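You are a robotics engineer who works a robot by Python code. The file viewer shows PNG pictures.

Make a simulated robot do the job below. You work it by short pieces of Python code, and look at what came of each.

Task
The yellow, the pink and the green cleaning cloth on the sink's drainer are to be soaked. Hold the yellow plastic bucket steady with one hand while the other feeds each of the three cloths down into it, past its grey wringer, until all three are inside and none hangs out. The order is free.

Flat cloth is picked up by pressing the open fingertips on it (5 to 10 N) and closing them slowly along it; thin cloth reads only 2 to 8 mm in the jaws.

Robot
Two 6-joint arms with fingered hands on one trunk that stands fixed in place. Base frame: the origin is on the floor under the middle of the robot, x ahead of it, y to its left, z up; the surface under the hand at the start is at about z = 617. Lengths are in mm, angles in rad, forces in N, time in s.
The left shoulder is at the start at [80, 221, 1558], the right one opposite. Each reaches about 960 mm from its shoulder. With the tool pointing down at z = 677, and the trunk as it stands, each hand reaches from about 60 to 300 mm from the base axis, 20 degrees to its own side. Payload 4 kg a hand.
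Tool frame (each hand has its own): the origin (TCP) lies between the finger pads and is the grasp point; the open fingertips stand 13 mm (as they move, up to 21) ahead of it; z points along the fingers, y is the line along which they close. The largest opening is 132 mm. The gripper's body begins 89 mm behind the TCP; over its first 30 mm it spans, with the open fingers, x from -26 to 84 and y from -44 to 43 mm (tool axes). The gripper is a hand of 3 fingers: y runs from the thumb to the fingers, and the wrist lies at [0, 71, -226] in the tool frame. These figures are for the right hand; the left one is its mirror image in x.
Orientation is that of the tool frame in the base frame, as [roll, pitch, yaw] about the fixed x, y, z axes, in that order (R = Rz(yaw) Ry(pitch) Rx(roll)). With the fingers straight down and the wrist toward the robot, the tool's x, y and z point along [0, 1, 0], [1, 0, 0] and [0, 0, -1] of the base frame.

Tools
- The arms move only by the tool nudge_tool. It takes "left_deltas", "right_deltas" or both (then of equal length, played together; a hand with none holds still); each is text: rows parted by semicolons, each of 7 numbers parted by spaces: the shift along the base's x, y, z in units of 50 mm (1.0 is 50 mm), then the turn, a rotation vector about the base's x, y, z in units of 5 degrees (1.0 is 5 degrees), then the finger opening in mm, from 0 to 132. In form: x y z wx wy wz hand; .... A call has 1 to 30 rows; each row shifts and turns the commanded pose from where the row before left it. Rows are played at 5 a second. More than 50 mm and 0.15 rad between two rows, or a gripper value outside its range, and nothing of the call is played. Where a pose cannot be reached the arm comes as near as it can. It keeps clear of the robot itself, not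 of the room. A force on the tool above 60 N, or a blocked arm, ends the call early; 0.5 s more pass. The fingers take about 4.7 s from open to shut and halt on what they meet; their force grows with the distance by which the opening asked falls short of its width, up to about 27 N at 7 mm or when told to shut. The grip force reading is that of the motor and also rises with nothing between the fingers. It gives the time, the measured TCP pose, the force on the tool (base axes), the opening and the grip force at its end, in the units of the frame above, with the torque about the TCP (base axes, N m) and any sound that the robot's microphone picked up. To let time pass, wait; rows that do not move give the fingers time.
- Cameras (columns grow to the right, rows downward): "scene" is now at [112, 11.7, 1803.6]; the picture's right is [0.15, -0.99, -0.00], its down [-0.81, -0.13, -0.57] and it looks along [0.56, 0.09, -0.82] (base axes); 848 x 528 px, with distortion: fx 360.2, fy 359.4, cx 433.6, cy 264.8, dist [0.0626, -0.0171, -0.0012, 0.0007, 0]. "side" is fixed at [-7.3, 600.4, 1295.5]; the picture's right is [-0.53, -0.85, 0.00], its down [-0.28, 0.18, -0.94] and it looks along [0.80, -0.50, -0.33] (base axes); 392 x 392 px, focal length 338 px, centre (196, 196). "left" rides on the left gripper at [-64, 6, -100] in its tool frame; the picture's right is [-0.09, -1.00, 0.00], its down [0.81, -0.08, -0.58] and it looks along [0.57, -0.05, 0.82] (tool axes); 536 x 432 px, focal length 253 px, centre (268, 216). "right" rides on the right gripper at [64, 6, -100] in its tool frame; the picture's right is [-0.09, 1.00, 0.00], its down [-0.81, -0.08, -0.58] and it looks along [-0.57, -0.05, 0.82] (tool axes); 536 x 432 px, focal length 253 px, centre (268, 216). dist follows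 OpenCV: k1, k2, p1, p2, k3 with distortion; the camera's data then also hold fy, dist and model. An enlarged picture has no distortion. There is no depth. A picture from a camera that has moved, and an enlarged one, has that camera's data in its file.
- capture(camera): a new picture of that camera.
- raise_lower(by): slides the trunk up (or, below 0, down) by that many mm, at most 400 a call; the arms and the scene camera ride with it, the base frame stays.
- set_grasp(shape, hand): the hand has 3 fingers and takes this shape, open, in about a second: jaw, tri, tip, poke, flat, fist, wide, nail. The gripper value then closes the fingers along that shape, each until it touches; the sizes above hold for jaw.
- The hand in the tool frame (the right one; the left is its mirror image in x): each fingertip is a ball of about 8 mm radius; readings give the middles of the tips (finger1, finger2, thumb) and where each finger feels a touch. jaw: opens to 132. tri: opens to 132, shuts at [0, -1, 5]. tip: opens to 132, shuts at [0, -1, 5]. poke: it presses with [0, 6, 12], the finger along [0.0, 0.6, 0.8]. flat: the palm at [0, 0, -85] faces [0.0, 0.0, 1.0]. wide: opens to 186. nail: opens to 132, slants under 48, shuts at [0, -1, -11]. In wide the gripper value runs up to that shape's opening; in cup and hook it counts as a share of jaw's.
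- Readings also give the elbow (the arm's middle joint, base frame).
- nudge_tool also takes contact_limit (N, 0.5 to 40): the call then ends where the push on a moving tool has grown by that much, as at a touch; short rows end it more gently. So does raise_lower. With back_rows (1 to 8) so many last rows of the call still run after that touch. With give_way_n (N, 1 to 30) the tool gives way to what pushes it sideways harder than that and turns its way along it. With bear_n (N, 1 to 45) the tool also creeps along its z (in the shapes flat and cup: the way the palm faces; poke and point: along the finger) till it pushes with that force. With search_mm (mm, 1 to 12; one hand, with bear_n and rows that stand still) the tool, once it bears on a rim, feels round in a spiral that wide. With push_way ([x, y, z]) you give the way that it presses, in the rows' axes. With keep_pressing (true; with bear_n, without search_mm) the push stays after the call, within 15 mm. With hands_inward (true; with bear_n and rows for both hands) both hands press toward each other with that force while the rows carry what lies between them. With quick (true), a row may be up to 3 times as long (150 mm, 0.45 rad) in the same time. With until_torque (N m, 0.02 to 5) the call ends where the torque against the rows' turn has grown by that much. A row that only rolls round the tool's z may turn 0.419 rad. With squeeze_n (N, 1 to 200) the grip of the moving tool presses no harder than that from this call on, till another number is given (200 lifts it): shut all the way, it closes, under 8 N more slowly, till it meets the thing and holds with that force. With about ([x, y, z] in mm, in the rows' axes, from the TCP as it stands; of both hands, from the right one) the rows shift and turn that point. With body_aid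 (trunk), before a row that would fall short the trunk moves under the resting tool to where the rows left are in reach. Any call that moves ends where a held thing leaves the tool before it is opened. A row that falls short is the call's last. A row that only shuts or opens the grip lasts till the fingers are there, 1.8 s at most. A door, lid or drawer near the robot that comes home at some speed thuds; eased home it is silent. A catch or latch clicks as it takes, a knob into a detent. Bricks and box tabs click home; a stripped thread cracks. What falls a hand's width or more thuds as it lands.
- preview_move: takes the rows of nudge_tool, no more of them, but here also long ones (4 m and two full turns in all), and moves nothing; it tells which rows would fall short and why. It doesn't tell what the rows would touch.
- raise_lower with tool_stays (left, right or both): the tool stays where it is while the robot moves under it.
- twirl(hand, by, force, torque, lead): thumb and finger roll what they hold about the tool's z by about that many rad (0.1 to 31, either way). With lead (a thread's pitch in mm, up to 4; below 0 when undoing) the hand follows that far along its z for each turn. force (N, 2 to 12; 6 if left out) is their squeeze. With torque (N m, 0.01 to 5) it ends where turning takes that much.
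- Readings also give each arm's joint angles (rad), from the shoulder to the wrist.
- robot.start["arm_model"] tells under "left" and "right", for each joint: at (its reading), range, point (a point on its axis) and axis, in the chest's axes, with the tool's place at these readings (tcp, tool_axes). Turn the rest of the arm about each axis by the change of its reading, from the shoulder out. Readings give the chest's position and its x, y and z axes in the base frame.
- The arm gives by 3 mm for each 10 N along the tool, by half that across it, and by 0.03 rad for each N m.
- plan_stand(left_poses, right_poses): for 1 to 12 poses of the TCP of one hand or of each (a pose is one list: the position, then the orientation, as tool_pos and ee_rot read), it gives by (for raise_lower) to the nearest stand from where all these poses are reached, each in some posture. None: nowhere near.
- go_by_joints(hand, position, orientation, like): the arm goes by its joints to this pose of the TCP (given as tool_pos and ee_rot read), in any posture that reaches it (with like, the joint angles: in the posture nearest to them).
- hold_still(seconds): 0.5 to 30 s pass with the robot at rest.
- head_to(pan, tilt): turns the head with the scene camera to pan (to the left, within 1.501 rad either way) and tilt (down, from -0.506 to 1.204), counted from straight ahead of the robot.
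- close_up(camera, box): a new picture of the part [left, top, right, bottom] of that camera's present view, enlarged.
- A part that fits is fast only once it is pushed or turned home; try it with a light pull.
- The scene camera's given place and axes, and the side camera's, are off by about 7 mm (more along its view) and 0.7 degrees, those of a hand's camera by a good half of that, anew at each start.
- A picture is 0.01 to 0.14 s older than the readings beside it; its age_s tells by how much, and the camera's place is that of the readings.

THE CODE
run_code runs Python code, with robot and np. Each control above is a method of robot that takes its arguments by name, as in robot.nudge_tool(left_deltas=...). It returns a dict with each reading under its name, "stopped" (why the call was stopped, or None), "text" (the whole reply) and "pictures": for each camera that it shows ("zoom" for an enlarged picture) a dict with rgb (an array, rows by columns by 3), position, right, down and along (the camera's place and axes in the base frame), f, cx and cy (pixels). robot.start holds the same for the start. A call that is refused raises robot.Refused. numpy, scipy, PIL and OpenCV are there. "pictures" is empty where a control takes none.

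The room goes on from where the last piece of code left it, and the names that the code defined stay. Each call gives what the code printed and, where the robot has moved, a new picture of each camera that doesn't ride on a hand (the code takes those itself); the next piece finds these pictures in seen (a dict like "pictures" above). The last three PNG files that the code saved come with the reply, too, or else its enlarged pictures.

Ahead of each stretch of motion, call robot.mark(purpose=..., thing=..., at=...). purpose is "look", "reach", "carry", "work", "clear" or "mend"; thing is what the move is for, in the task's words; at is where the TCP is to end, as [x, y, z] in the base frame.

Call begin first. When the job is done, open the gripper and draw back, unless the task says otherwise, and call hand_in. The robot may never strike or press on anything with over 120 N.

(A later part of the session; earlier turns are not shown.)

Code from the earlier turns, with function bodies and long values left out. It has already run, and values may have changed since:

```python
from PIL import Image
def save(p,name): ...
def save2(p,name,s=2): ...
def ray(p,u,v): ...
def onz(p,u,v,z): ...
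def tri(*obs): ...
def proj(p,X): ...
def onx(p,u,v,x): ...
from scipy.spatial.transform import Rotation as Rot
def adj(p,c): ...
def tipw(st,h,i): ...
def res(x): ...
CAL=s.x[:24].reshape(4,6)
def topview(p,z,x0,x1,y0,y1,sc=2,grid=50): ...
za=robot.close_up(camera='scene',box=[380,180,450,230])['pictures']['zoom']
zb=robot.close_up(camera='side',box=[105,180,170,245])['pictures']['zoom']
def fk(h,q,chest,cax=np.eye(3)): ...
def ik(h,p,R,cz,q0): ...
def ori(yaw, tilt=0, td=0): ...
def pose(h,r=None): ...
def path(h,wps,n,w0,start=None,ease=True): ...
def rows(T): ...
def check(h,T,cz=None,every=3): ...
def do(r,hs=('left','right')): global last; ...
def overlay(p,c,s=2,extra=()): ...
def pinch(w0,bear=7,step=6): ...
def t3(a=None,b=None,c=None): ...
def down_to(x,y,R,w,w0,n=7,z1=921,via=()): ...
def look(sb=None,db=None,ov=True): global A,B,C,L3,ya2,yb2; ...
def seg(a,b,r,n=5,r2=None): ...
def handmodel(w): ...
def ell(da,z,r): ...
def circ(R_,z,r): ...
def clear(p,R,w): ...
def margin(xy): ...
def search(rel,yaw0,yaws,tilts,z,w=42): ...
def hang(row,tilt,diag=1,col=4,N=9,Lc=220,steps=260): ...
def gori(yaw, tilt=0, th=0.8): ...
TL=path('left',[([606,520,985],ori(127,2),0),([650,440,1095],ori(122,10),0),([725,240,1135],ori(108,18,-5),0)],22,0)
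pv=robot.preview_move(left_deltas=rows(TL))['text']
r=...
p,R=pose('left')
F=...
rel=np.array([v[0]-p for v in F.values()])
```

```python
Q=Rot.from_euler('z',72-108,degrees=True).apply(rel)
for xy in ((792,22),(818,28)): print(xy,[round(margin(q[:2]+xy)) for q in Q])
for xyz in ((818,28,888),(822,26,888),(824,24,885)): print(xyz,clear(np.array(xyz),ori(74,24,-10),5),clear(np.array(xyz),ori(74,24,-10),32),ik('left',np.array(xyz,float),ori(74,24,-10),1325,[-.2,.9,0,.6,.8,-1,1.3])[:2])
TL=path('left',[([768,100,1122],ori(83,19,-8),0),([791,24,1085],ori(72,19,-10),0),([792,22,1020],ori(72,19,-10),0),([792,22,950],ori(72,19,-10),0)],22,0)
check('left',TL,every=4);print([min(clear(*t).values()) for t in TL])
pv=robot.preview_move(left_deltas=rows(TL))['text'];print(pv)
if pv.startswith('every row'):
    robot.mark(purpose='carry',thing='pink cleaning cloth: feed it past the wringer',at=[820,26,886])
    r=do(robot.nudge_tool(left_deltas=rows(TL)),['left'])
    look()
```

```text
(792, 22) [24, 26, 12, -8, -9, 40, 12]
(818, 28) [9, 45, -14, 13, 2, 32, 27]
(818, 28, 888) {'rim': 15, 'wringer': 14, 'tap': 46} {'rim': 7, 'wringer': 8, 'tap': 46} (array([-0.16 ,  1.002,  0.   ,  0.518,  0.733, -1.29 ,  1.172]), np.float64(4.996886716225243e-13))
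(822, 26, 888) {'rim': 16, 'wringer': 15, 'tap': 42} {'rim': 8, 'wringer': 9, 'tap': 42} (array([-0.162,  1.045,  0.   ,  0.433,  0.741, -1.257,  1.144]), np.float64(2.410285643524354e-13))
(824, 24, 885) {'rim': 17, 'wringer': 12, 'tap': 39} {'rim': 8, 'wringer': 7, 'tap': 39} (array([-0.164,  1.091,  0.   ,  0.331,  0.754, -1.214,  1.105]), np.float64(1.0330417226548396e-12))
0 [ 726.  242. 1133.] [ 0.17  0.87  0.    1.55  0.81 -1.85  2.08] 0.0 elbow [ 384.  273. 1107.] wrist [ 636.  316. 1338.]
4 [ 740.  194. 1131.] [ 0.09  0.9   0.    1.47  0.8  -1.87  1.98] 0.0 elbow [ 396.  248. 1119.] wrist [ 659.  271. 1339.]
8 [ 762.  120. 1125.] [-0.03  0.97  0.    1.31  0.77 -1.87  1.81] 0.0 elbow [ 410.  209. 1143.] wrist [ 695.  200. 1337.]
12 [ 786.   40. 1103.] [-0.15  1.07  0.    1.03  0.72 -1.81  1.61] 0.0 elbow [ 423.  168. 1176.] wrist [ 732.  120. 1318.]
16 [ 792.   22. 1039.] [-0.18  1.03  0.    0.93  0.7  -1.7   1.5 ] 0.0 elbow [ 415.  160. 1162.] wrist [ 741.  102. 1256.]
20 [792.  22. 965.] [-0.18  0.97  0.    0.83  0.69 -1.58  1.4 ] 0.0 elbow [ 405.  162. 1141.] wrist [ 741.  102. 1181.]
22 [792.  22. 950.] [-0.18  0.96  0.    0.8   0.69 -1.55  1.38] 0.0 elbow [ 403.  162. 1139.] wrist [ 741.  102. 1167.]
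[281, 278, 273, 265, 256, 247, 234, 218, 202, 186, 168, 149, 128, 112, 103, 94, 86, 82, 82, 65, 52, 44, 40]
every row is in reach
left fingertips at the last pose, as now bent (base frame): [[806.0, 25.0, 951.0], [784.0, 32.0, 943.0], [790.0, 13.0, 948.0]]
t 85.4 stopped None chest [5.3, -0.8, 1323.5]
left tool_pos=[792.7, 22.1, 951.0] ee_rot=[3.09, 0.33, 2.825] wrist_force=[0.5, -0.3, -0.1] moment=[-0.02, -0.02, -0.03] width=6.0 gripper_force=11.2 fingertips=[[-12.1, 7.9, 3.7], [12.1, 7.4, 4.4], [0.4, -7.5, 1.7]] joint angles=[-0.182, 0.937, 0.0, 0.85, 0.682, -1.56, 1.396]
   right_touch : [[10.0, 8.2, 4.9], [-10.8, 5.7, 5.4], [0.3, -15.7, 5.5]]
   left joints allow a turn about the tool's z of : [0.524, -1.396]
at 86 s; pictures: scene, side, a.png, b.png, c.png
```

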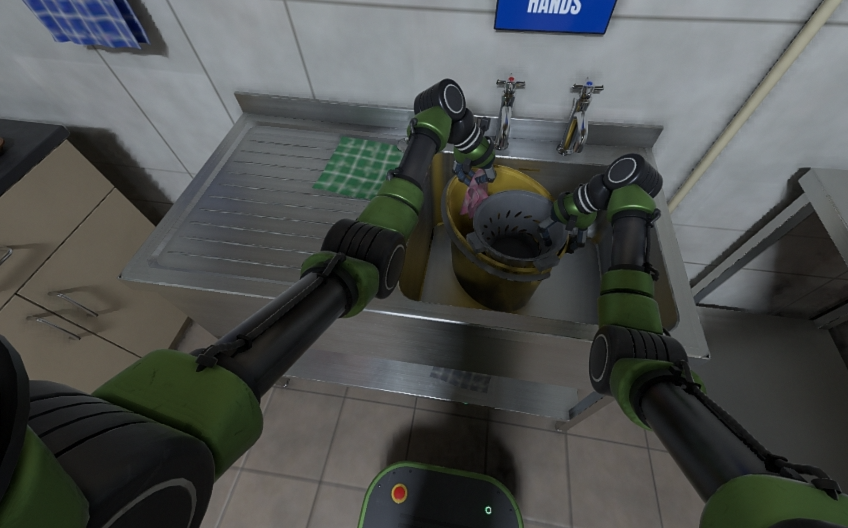

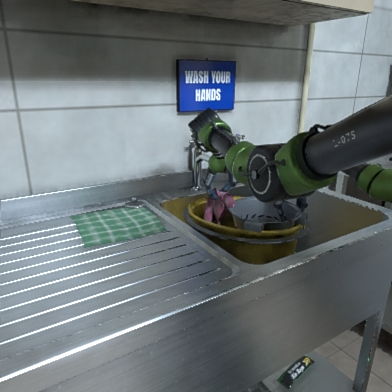

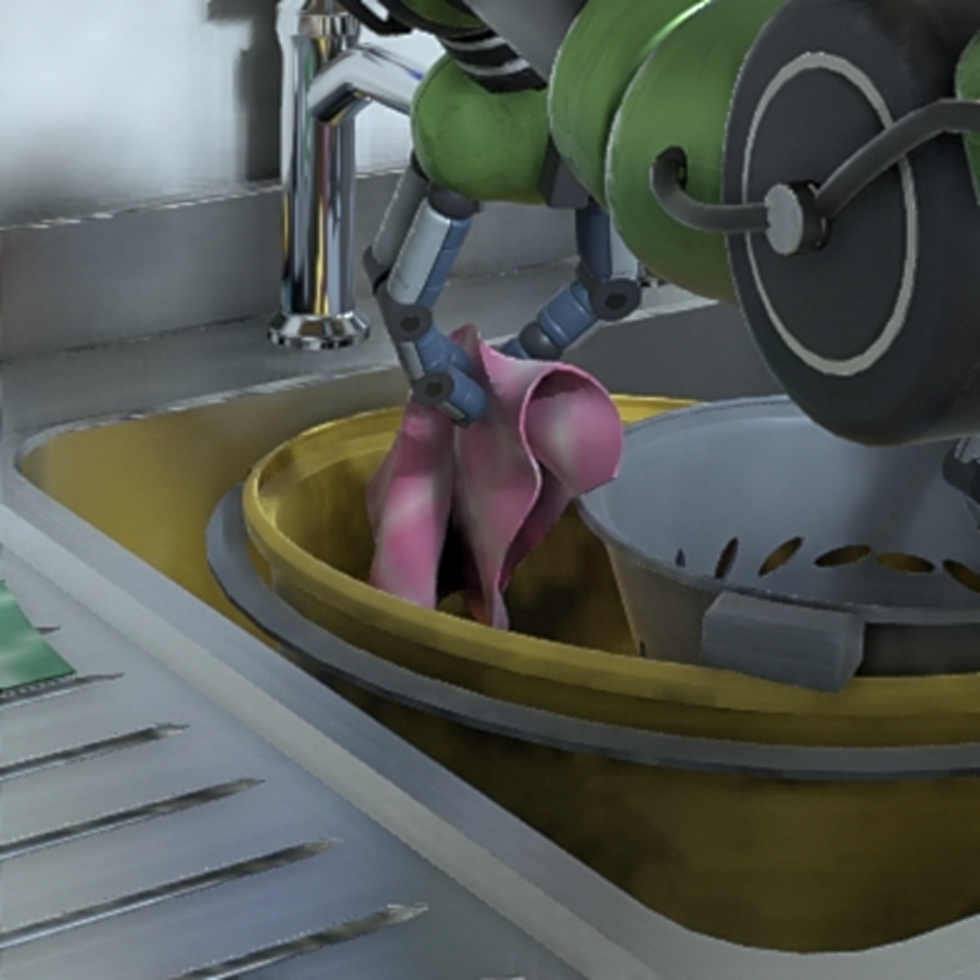

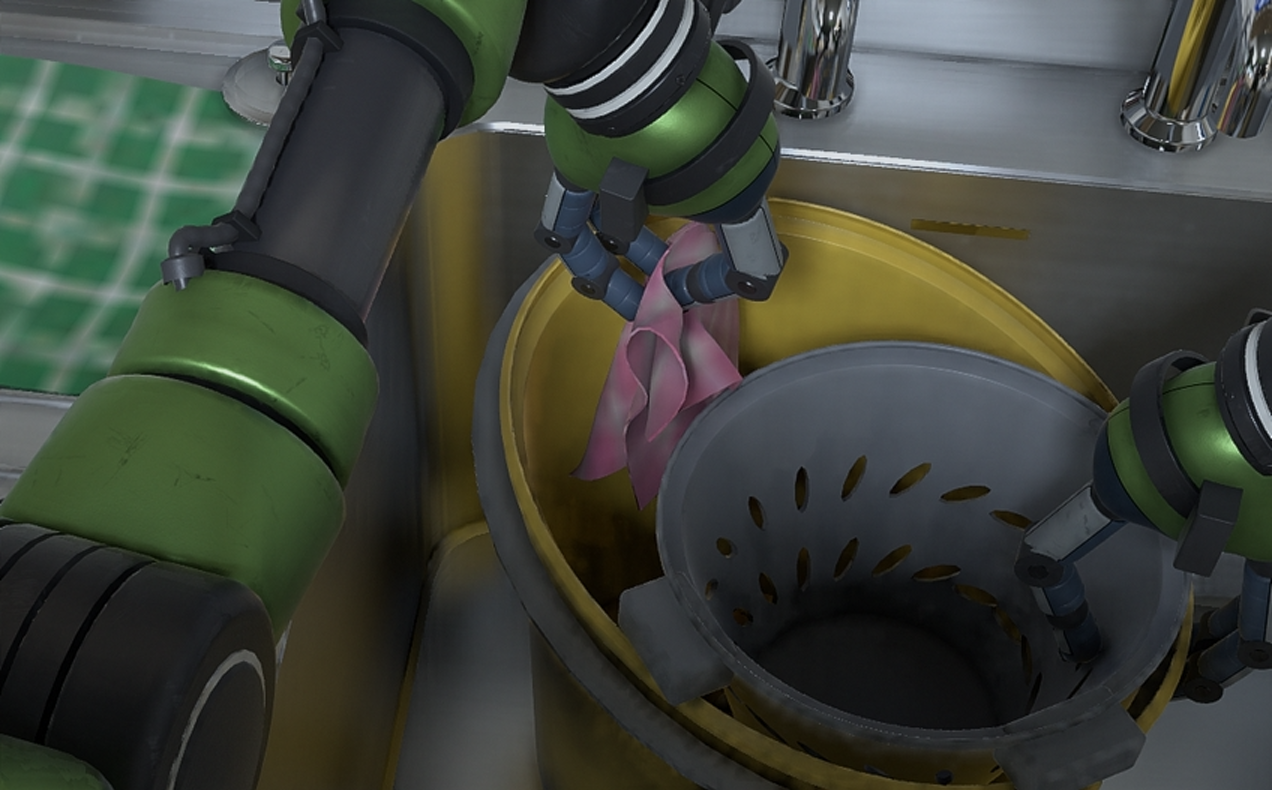

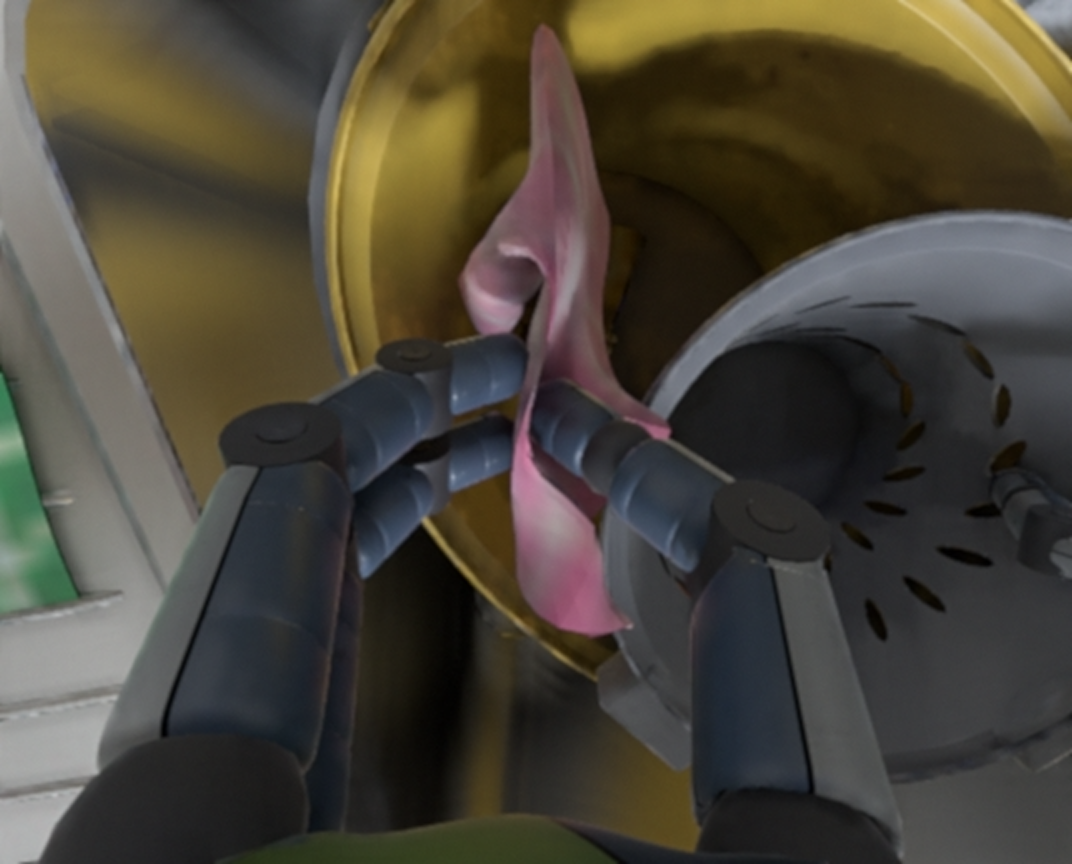

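```python
Rin=ori(74,24,-10)
TL=path('left',[([810,29,930],ori(73,22,-10),0),([819,27,887],Rin,0)],8,0)
print([min(clear(*t).values()) for t in TL])
pv=robot.preview_move(left_deltas=rows(TL))['text'];print(pv)
if pv.startswith('every row'):
    robot.mark(purpose='carry',thing='pink cleaning cloth: feed it past the wringer',at=[819,27,887])
    r=do(robot.nudge_tool(left_deltas=rows(TL)),['left'])
    save2(robot.capture(camera='left')['pictures']['left'],'d.png')
    print(clear(*pose('left'),32))
    if r['stopped'] is None and np.linalg.norm(r['left_wrist_force'])<4:
        robot.mark(purpose='clear',thing='pink cleaning cloth: let go in the bucket',at=[819,27,887])
        r=do(robot.nudge_tool(left_deltas='0 0 0 0 0 0 32'),['left'])
    look()
```

```text
[41, 41, 41, 40, 36, 30, 23, 18, 14]
every row is in reach
left fingertips at the last pose, as now bent (base frame): [[832.0, 30.0, 888.0], [811.0, 36.0, 879.0], [816.0, 18.0, 885.0]]
t 88.3 stopped None chest [5.3, -0.8, 1323.5]
left tool_pos=[817.9, 25.4, 886.4] ee_rot=[3.09, 0.414, 2.848] wrist_force=[-0.1, 0.1, 0.6] moment=[0.03, -0.03, -0.02] width=6.0 gripper_force=12.1 fingertips=[[-12.1, 7.9, 3.7], [12.1, 7.4, 4.4], [0.4, -7.5, 1.7]] joint angles=[-0.168, 0.976, 0.0, 0.571, 0.723, -1.304, 1.19]
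   right_touch : [[10.9, 7.8, 5.7], [-10.4, 7.5, 4.3], [0.1, -16.2, 6.0]]
   left joints allow a turn about the tool's z of : [0.175, -1.396]
{'rim': 8, 'wringer': 5, 'tap': 43}
t 89.2 stopped None chest [5.3, -0.8, 1323.5]
left tool_pos=[818.2, 25.6, 886.6] ee_rot=[3.09, 0.414, 2.848] wrist_force=[0.3, 0.4, -0.7] moment=[0.04, 0.02, 0.0] width=32.3 gripper_force=0.2 fingertips=[[-12.8, 23.1, 4.5], [12.4, 24.7, 5.2], [0.3, -24.7, 4.1]] joint angles=[-0.168, 0.976, 0.0, 0.569, 0.723, -1.302, 1.189]
   left_mean force : [-0.15, 0.04, -0.09]
   right_mean force : [0.05, 1.65, 0.22]
   right_touch : [[9.7, 7.9, 4.6], [-10.6, 6.9, 5.1], [-0.4, -16.1, 5.2]]
   left joints allow a turn about the tool's z of : [0.175, -1.396]
at 89 s; pictures: scene, side, a.png, b.png, c.png
```

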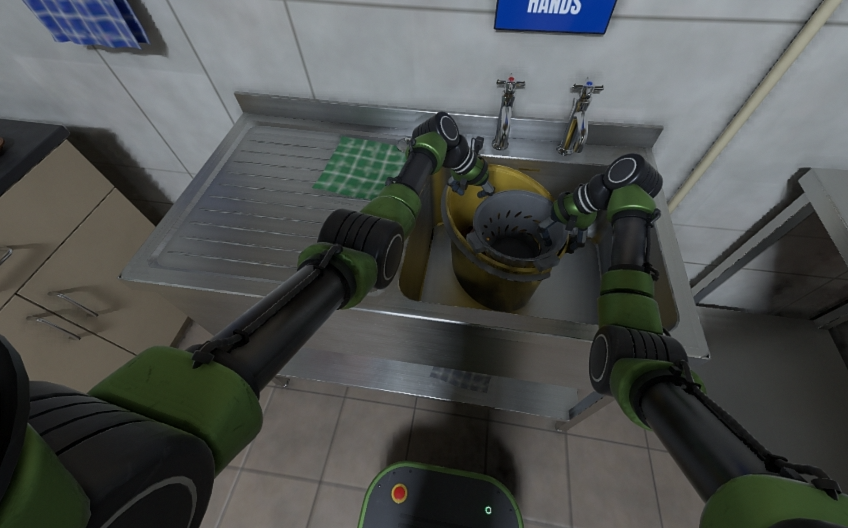

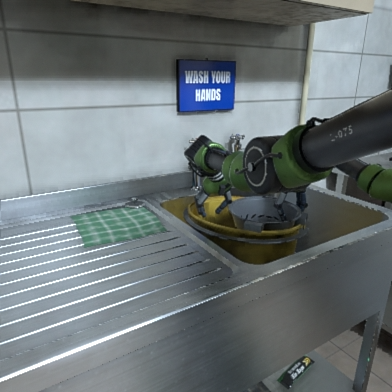

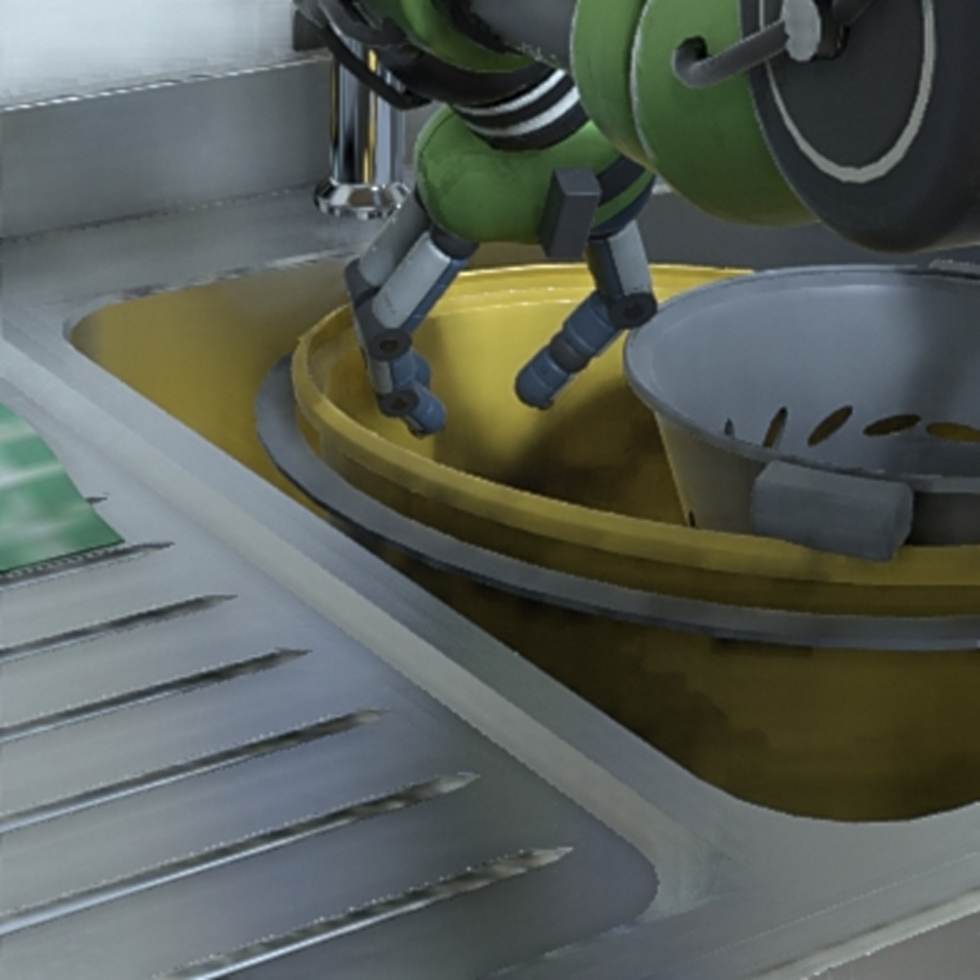

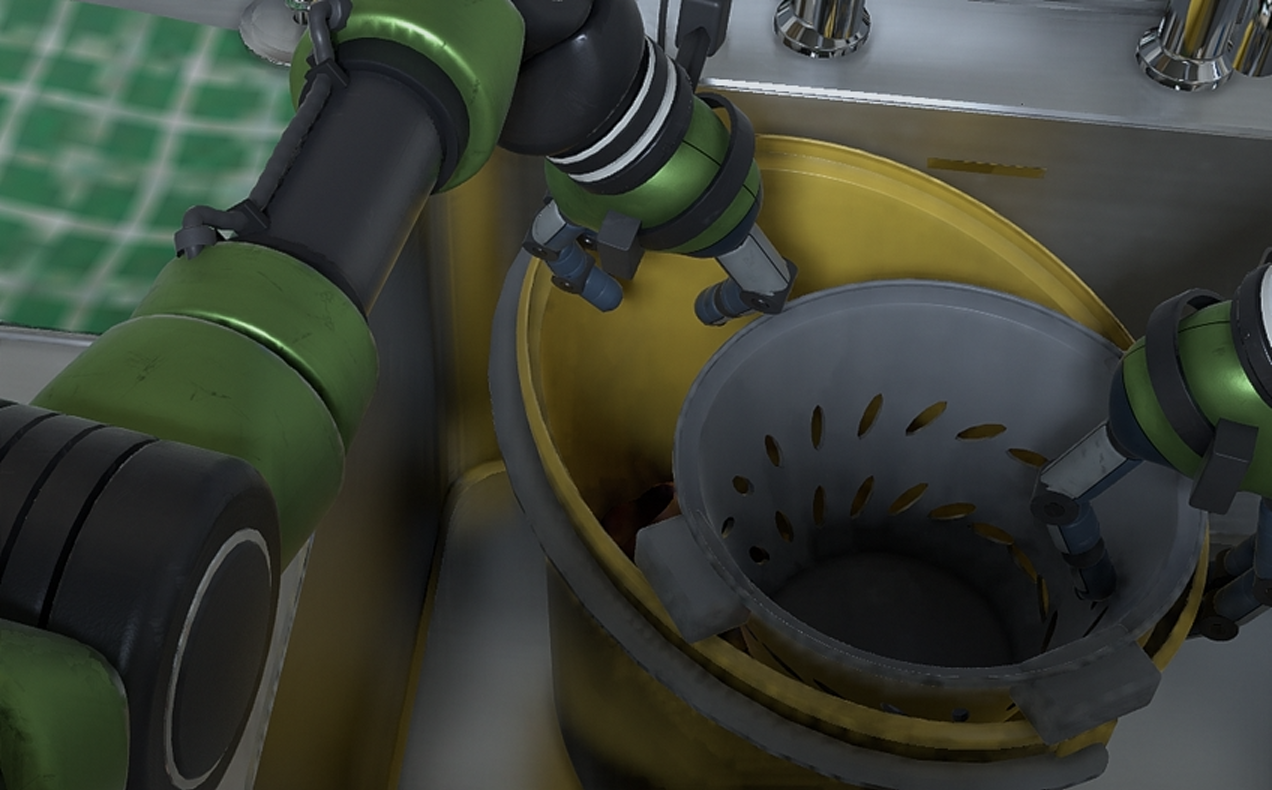

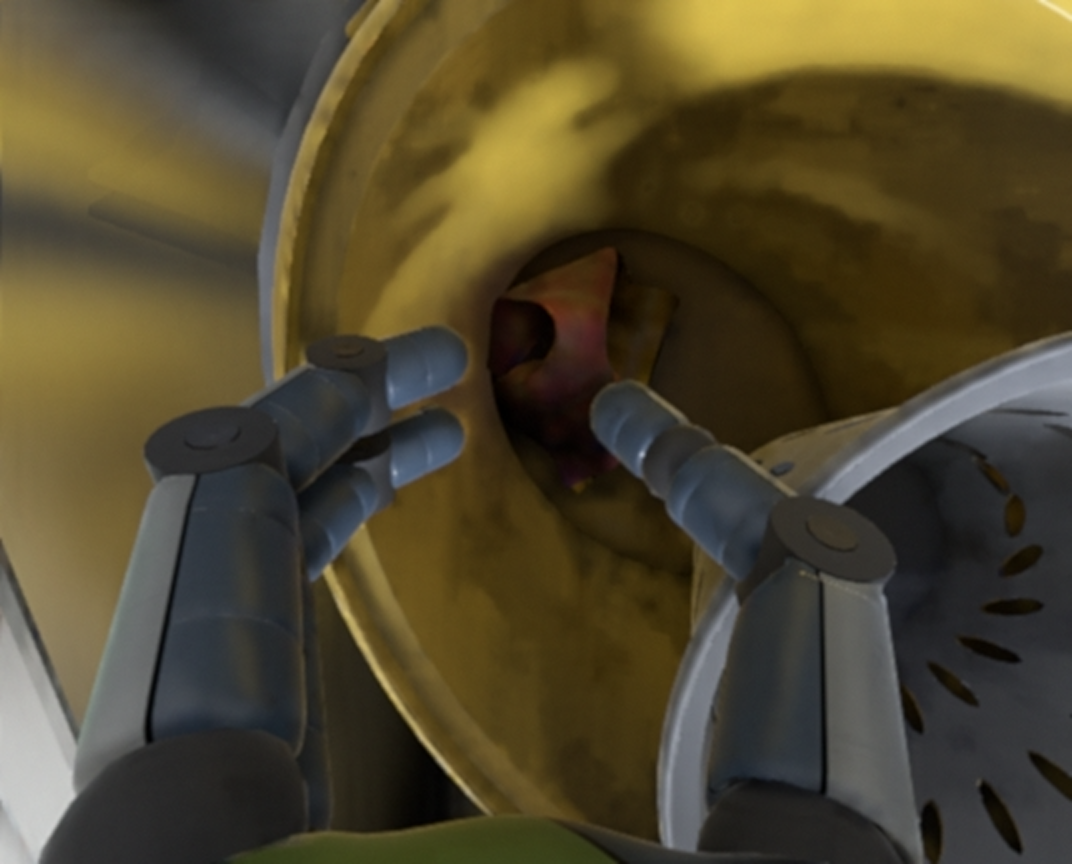

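```python
for x,y,yaw,t in ((805,299,131,3),(805,299,133,2),(802,296,133,1),(800,295,135,1)):
    q,e,P=ik('left',np.array([x,y,908.]),gori(yaw,t,.5),1324,[.2,1,0,.6,.5,-1.2,2]);print(x,y,yaw,t,q.round(2),round(e,1))
Rg=gori(133,1.5,.5)
TL=path('left',[([812,33,945],ori(78,22,-10),36),([800,130,972],ori(100,15,0),56),([800,265,950],gori(127,4,.5),70),([802,296,917],Rg,70)],19,32)
check('left',TL,every=3);print([min(clear(*t).values()) for t in TL[:10]])
pv=robot.preview_move(left_deltas=rows(TL))['text'];print(pv)
if pv.startswith('every row'):
    robot.mark(purpose='reach',thing='green cleaning cloth',at=[802,296,909])
    r=do(robot.nudge_tool(left_deltas=rows(TL)),['left'])
    look(sb=[295,115,445,225],db=[65,175,175,285])
```

```text
805 299 131 3 [ 0.18  1.02  0.    0.59  0.59 -1.24  2.  ] 0.0
805 299 133 2 [ 0.18  1.03  0.    0.57  0.59 -1.22  2.03] 0.0
802 296 133 1 [ 0.18  1.03  0.    0.57  0.59 -1.23  2.04] 0.0
800 295 135 1 [ 0.18  1.    0.    0.63  0.58 -1.24  2.09] 0.0
0 [818.  26. 887.] [-0.16  1.01  0.    0.5   0.73 -1.28  1.17] 0.0 elbow [ 412.  164. 1154.] wrist [ 747.  109. 1096.]
3 [814.  29. 928.] [-0.16  0.97  0.    0.71  0.71 -1.4   1.31] 0.0 elbow [ 405.  167. 1139.] wrist [ 745.  113. 1138.]
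6 [806.  60. 961.] [-0.12  0.92  0.    0.9   0.71 -1.48  1.54] 0.0 elbow [ 398.  182. 1124.] wrist [ 737.  141. 1172.]
9 [800. 129. 972.] [-0.03  0.89  0.    1.01  0.68 -1.49  1.76] 0.0 elbow [ 394.  210. 1113.] wrist [ 730.  199. 1187.]
12 [800. 192. 967.] [ 0.04  0.91  0.    0.97  0.62 -1.46  1.93] 0.0 elbow [ 398.  234. 1121.] wrist [ 735.  249. 1188.]
15 [800. 254. 954.] [ 0.12  0.96  0.    0.84  0.57 -1.4   2.05] 0.0 elbow [ 405.  260. 1136.] wrist [ 744.  301. 1179.]
18 [802. 292. 922.] [ 0.17  1.01  0.    0.66  0.58 -1.28  2.07] 0.0 elbow [ 411.  278. 1153.] wrist [ 750.  338. 1148.]
19 [802. 296. 917.] [ 0.18  1.02  0.    0.63  0.58 -1.26  2.06] 0.0 elbow [ 412.  281. 1156.] wrist [ 751.  342. 1143.]
[6, 10, 18, 29, 40, 50, 57, 68, 74, 75]
every row is in reach
left fingertips at the last pose, as now bent (base frame): [[794.0, 322.0, 912.0], [777.0, 306.0, 912.0], [819.0, 278.0, 913.0]]
t 93.8 stopped None chest [5.1, 0.1, 1323.5]
left tool_pos=[802.3, 298.7, 919.0] ee_rot=[3.138, 0.024, -2.393] wrist_force=[-0.8, -0.1, -0.2] moment=[0.0, -0.02, 0.01] width=69.3 gripper_force=0.1 fingertips=[[-11.6, 43.0, 5.2], [12.3, 42.9, 4.9], [0.1, -44.7, 4.2]] joint angles=[0.183, 0.988, 0.0, 0.686, 0.586, -1.288, 2.068]
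   right_touch : [[9.9, 8.0, 4.5], [-10.5, 6.5, 5.5], [-0.1, -17.3, 6.2]]
   left joints allow a turn about the tool's z of : [0.175, -0.698]
at 94 s; pictures: scene, side, a.png, b.png, c.png
```

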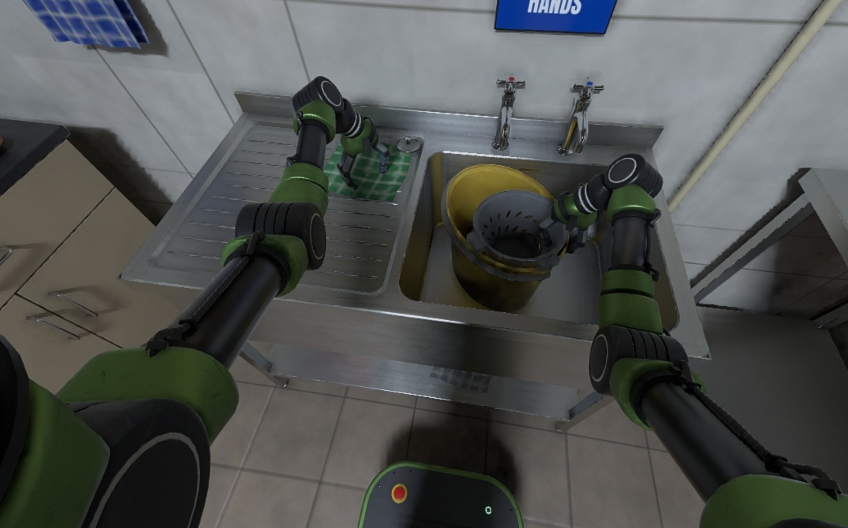

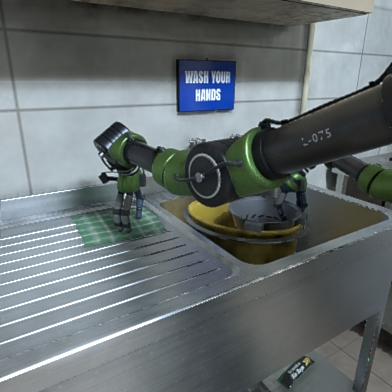

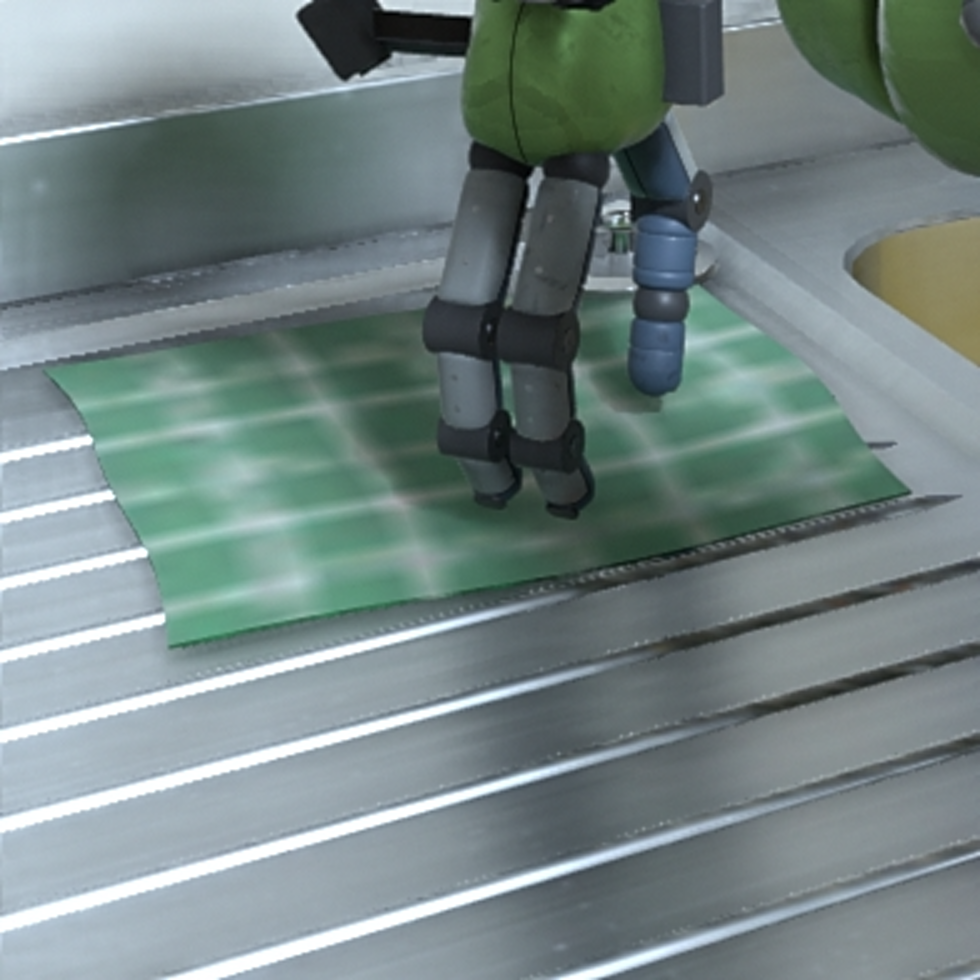

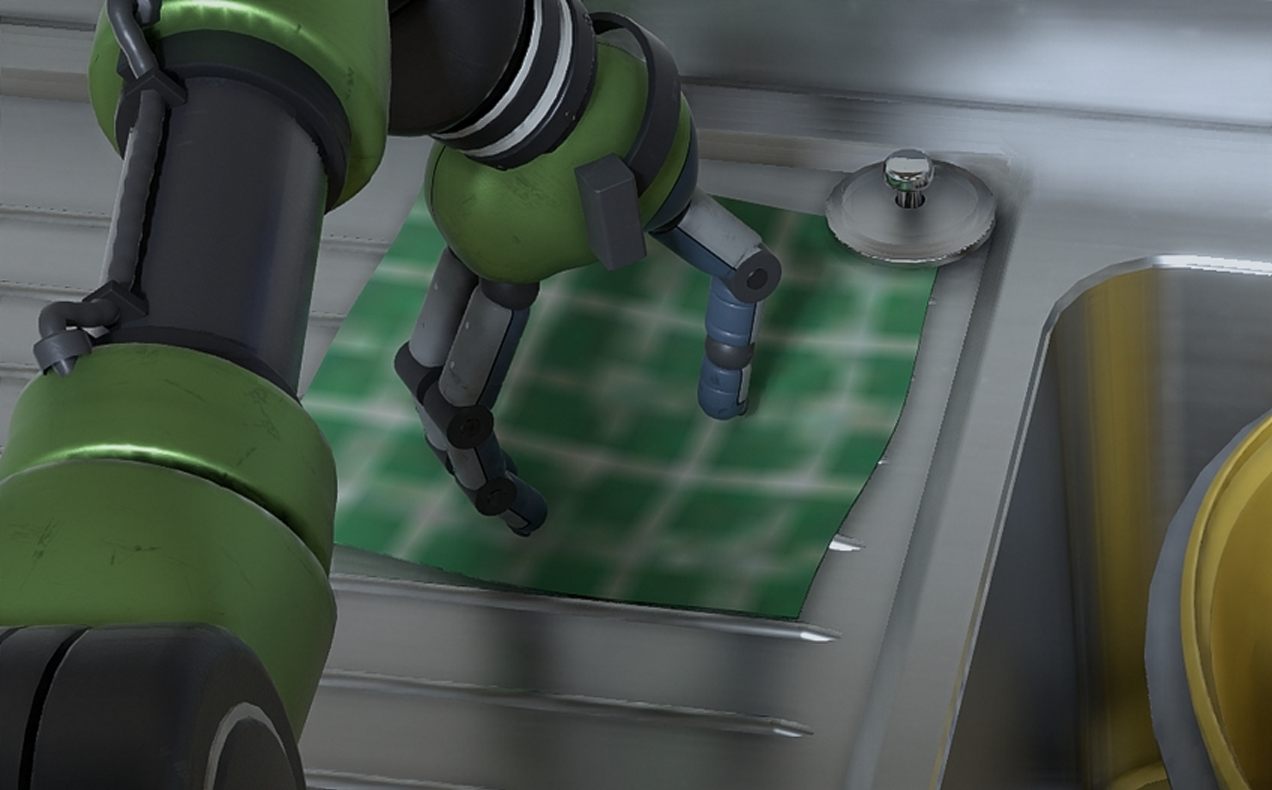

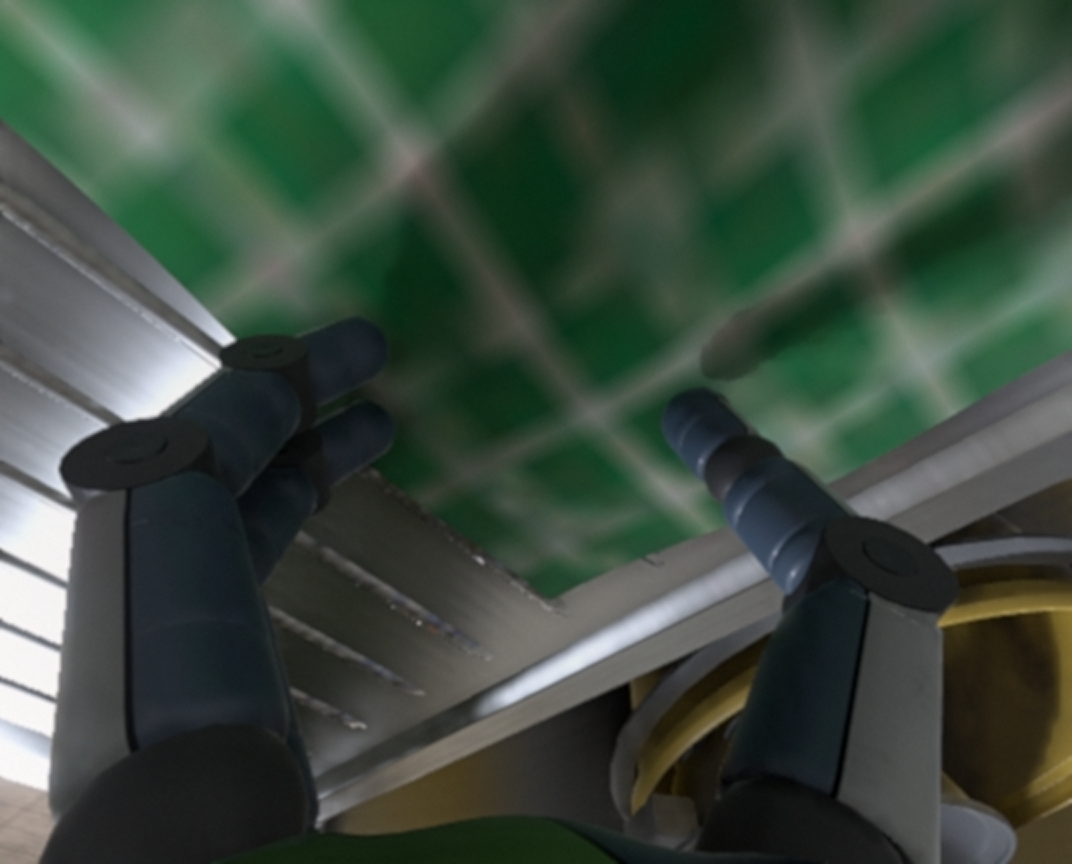

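```python
TL=path('left',[([802,297,910.5],gori(133,1,.7),70)],3,70,ease=False)
robot.mark(purpose='reach',thing='green cleaning cloth: pinch it up',at=[802,297,909])
r=do(robot.nudge_tool(left_deltas=rows(TL)),['left'])
r=do(robot.nudge_tool(left_deltas='0 0 0 0 0 0 70; 0 0 0 0 0 0 70; 0 0 0 0 0 0 70; 0 0 0 0 0 0 38',bear_n=6),['left'])
look(sb=[295,115,445,225],db=[65,175,175,285])
```

```text
t 94.9 stopped None chest [4.8, -0.1, 1323.5]
left tool_pos=[801.6, 295.7, 910.9] ee_rot=[3.127, 0.023, -2.389] wrist_force=[-0.6, 0.8, 1.5] moment=[-0.03, 0.01, -0.01] width=69.1 gripper_force=0.0 fingertips=[[-11.6, 43.0, 5.2], [12.3, 42.9, 4.9], [0.1, -44.7, 4.2]] joint angles=[0.178, 0.99, 0.0, 0.66, 0.578, -1.267, 2.066]
   right_touch : [[9.5, 8.3, 4.5], [-11.2, 6.6, 4.5], [0.1, -16.2, 5.9]]
   left joints allow a turn about the tool's z of : [0.175, -0.698]
t 97.2 stopped stopped in row 4 (left hand): the held thing left the tool; the commanded pose is now the measured one chest [5.3, -0.1, 1325.2]
left tool_pos=[803.3, 294.0, 909.6] ee_rot=[3.128, 0.026, -2.391] wrist_force=[-0.8, -0.5, 6.5] moment=[-0.04, 0.01, 0.03] width=39.4 gripper_force=0.1 fingertips=[[-12.2, 27.2, 5.3], [12.7, 28.3, 5.9], [0.4, -29.0, 3.7]] joint angles=[0.176, 0.995, 0.0, 0.649, 0.578, -1.262, 2.063]
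   left_mean force : [-0.3, 0.2, 4.66]
   right_mean force : [0.83, 0.12, 0.11]
   right_touch : [[10.4, 8.0, 5.3], [-11.0, 6.6, 4.8], [0.0, -16.3, 6.5]]
   left joints allow a turn about the tool's z of : [0.175, -0.698]
   stopped in row 4 (left hand) : the held thing left the tool; the commanded pose is now the measured one
at 97 s; pictures: scene, side, a.png, b.png, c.png
```

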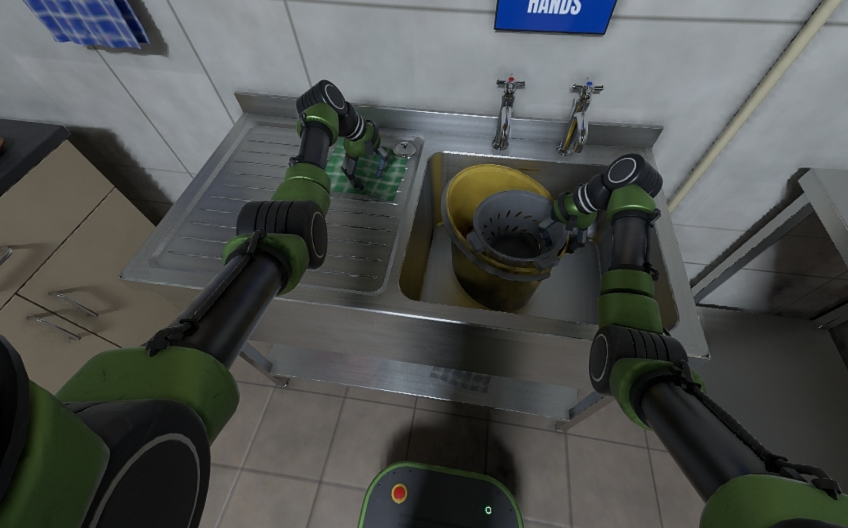

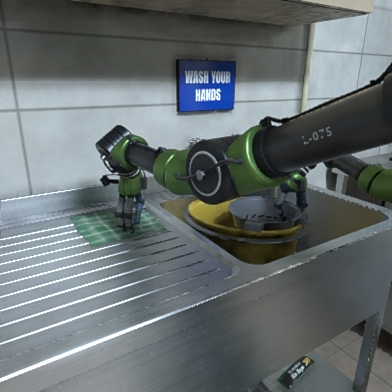

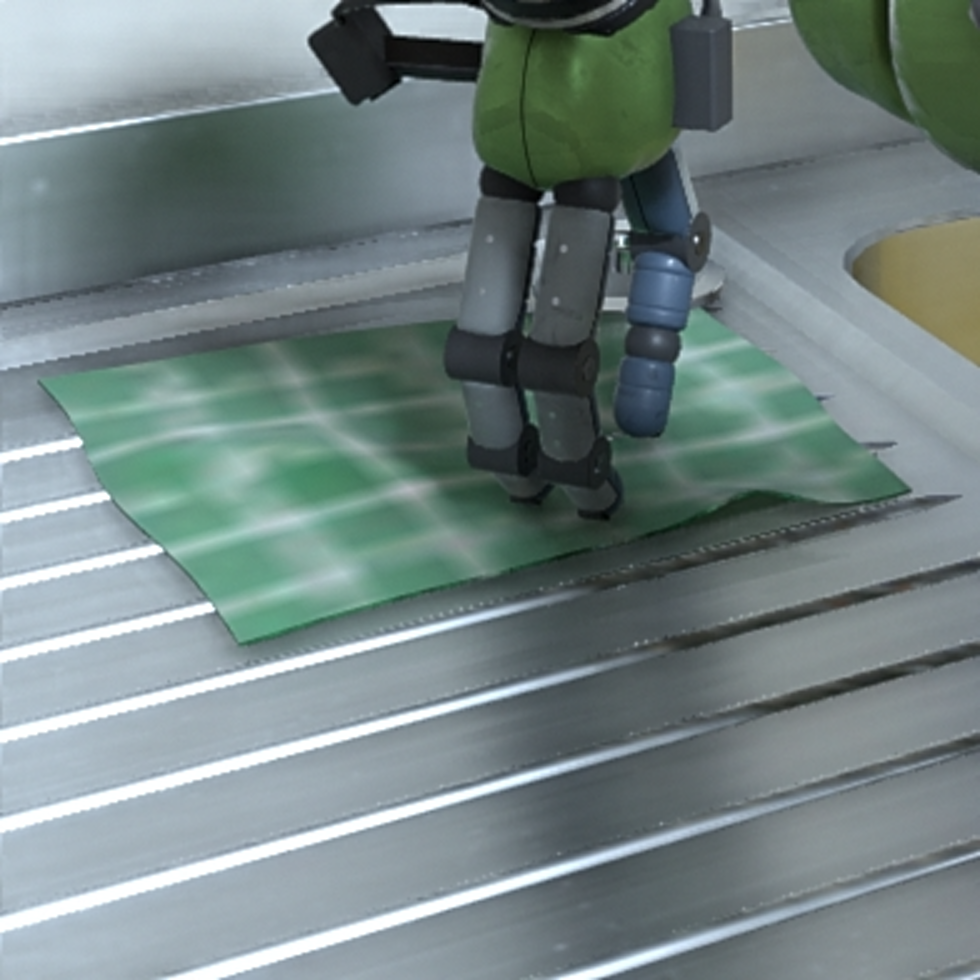

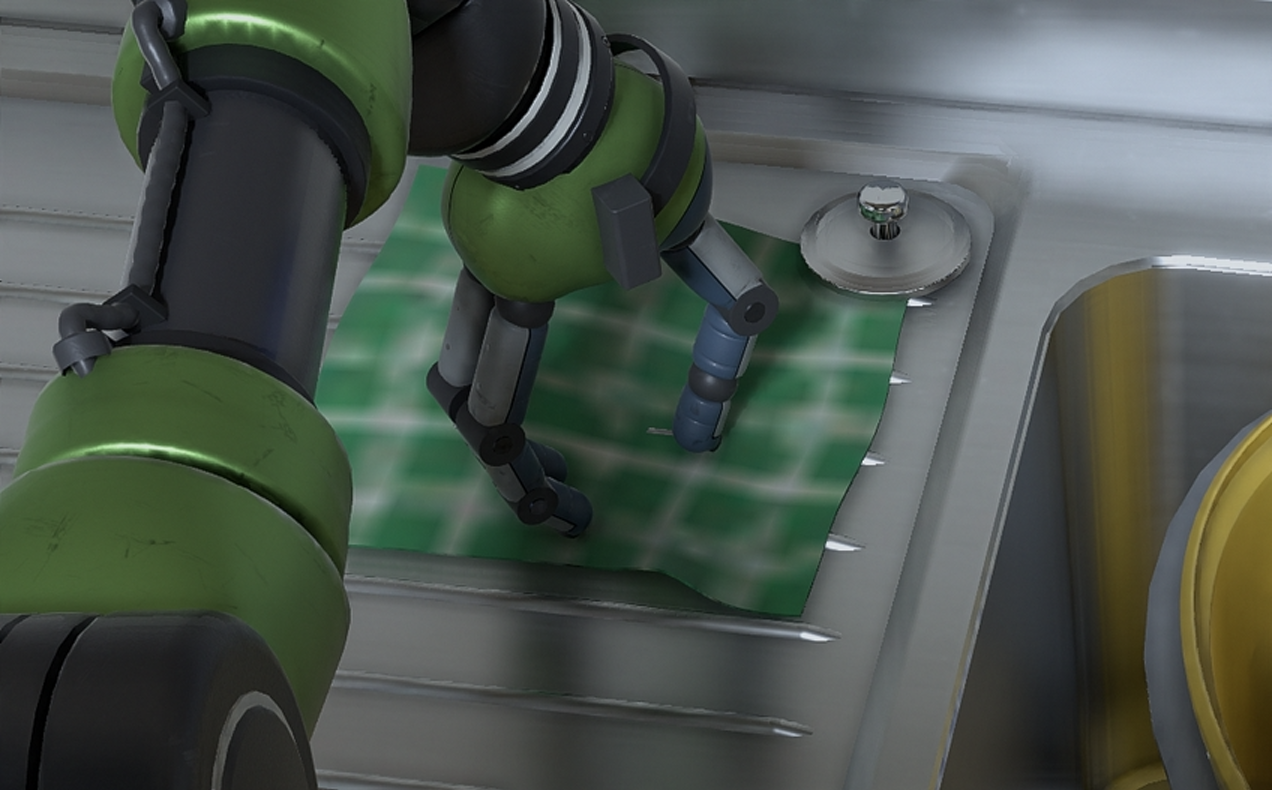

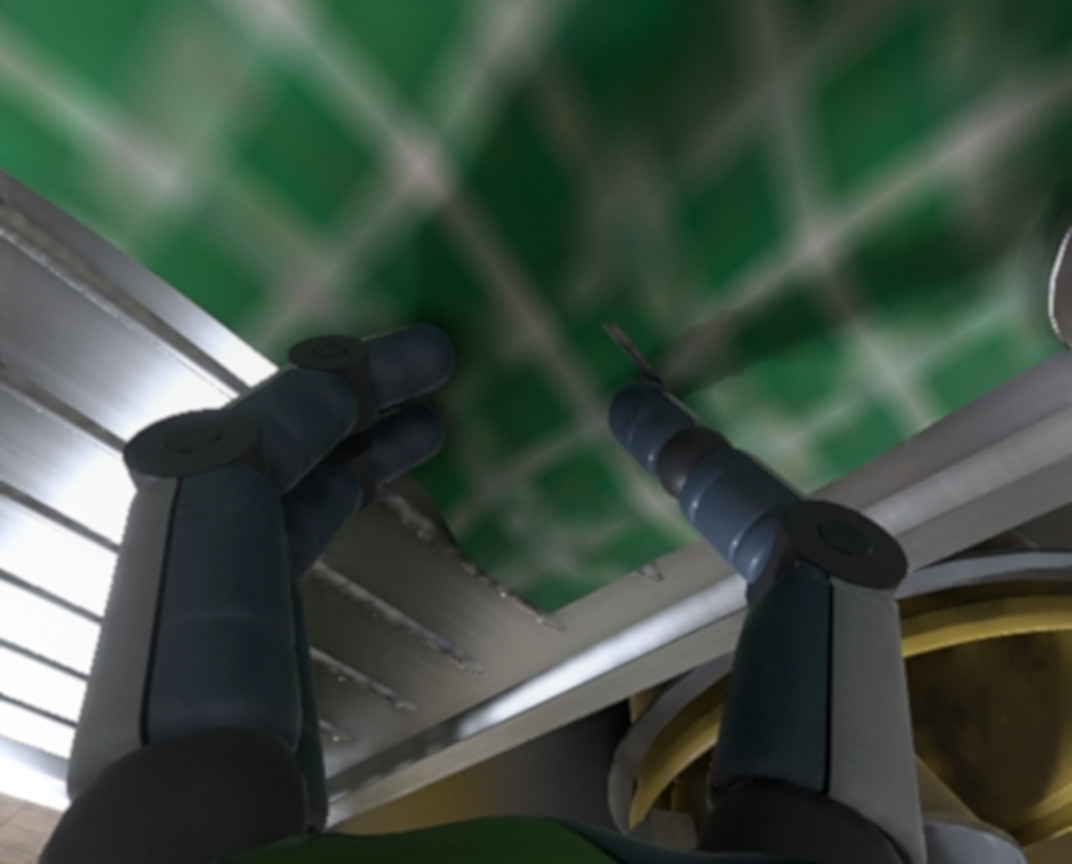

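```python
def plugpic(name='d.png'):
    z=robot.close_up(camera='scene',box=[365,120,445,180])['pictures']['zoom'];save(z,name);return adj(z,CAL[0])
print('plug at start: knob',tri((adj(za,CAL[0]),400,198),(adj(zb,CAL[1]),360/2,230/2)),'stem foot',tri((adj(za,CAL[0]),401,230),(adj(zb,CAL[1]),362/2,277/2)))
a=adj(za,CAL[0]);print([onz(a,u,v,902).round(1) for u,v in ((297,240),(507,243),(403,168),(402,316))])
Image.fromarray(topview(a,903,880,1020,160,300,5,grid=20)).save('a.png')
Z=plugpic('c.png');Image.fromarray(topview(Z,903,880,1020,160,300,5,grid=20)).save('b.png')
z=robot.close_up(camera='scene',box=[295,115,445,225])['pictures']['zoom'];Image.fromarray(topview(adj(z,CAL[0]),898,720,1010,170,460,3,grid=20)).save('c.png')
```

```text
plug at start: knob (array([966.6, 221.7, 917.1]), [0.0, 0.0]) stem foot (array([965.6, 222.1, 903.8]), [0.3, 0.3])
[array([957.7, 254.8, 902. ]), array([966.4, 187.3, 902. ]), array([994.7, 226.8, 902. ]), array([930.1, 215.1, 902. ])]
at 97 s; pictures: a.png, b.png, c.png
```

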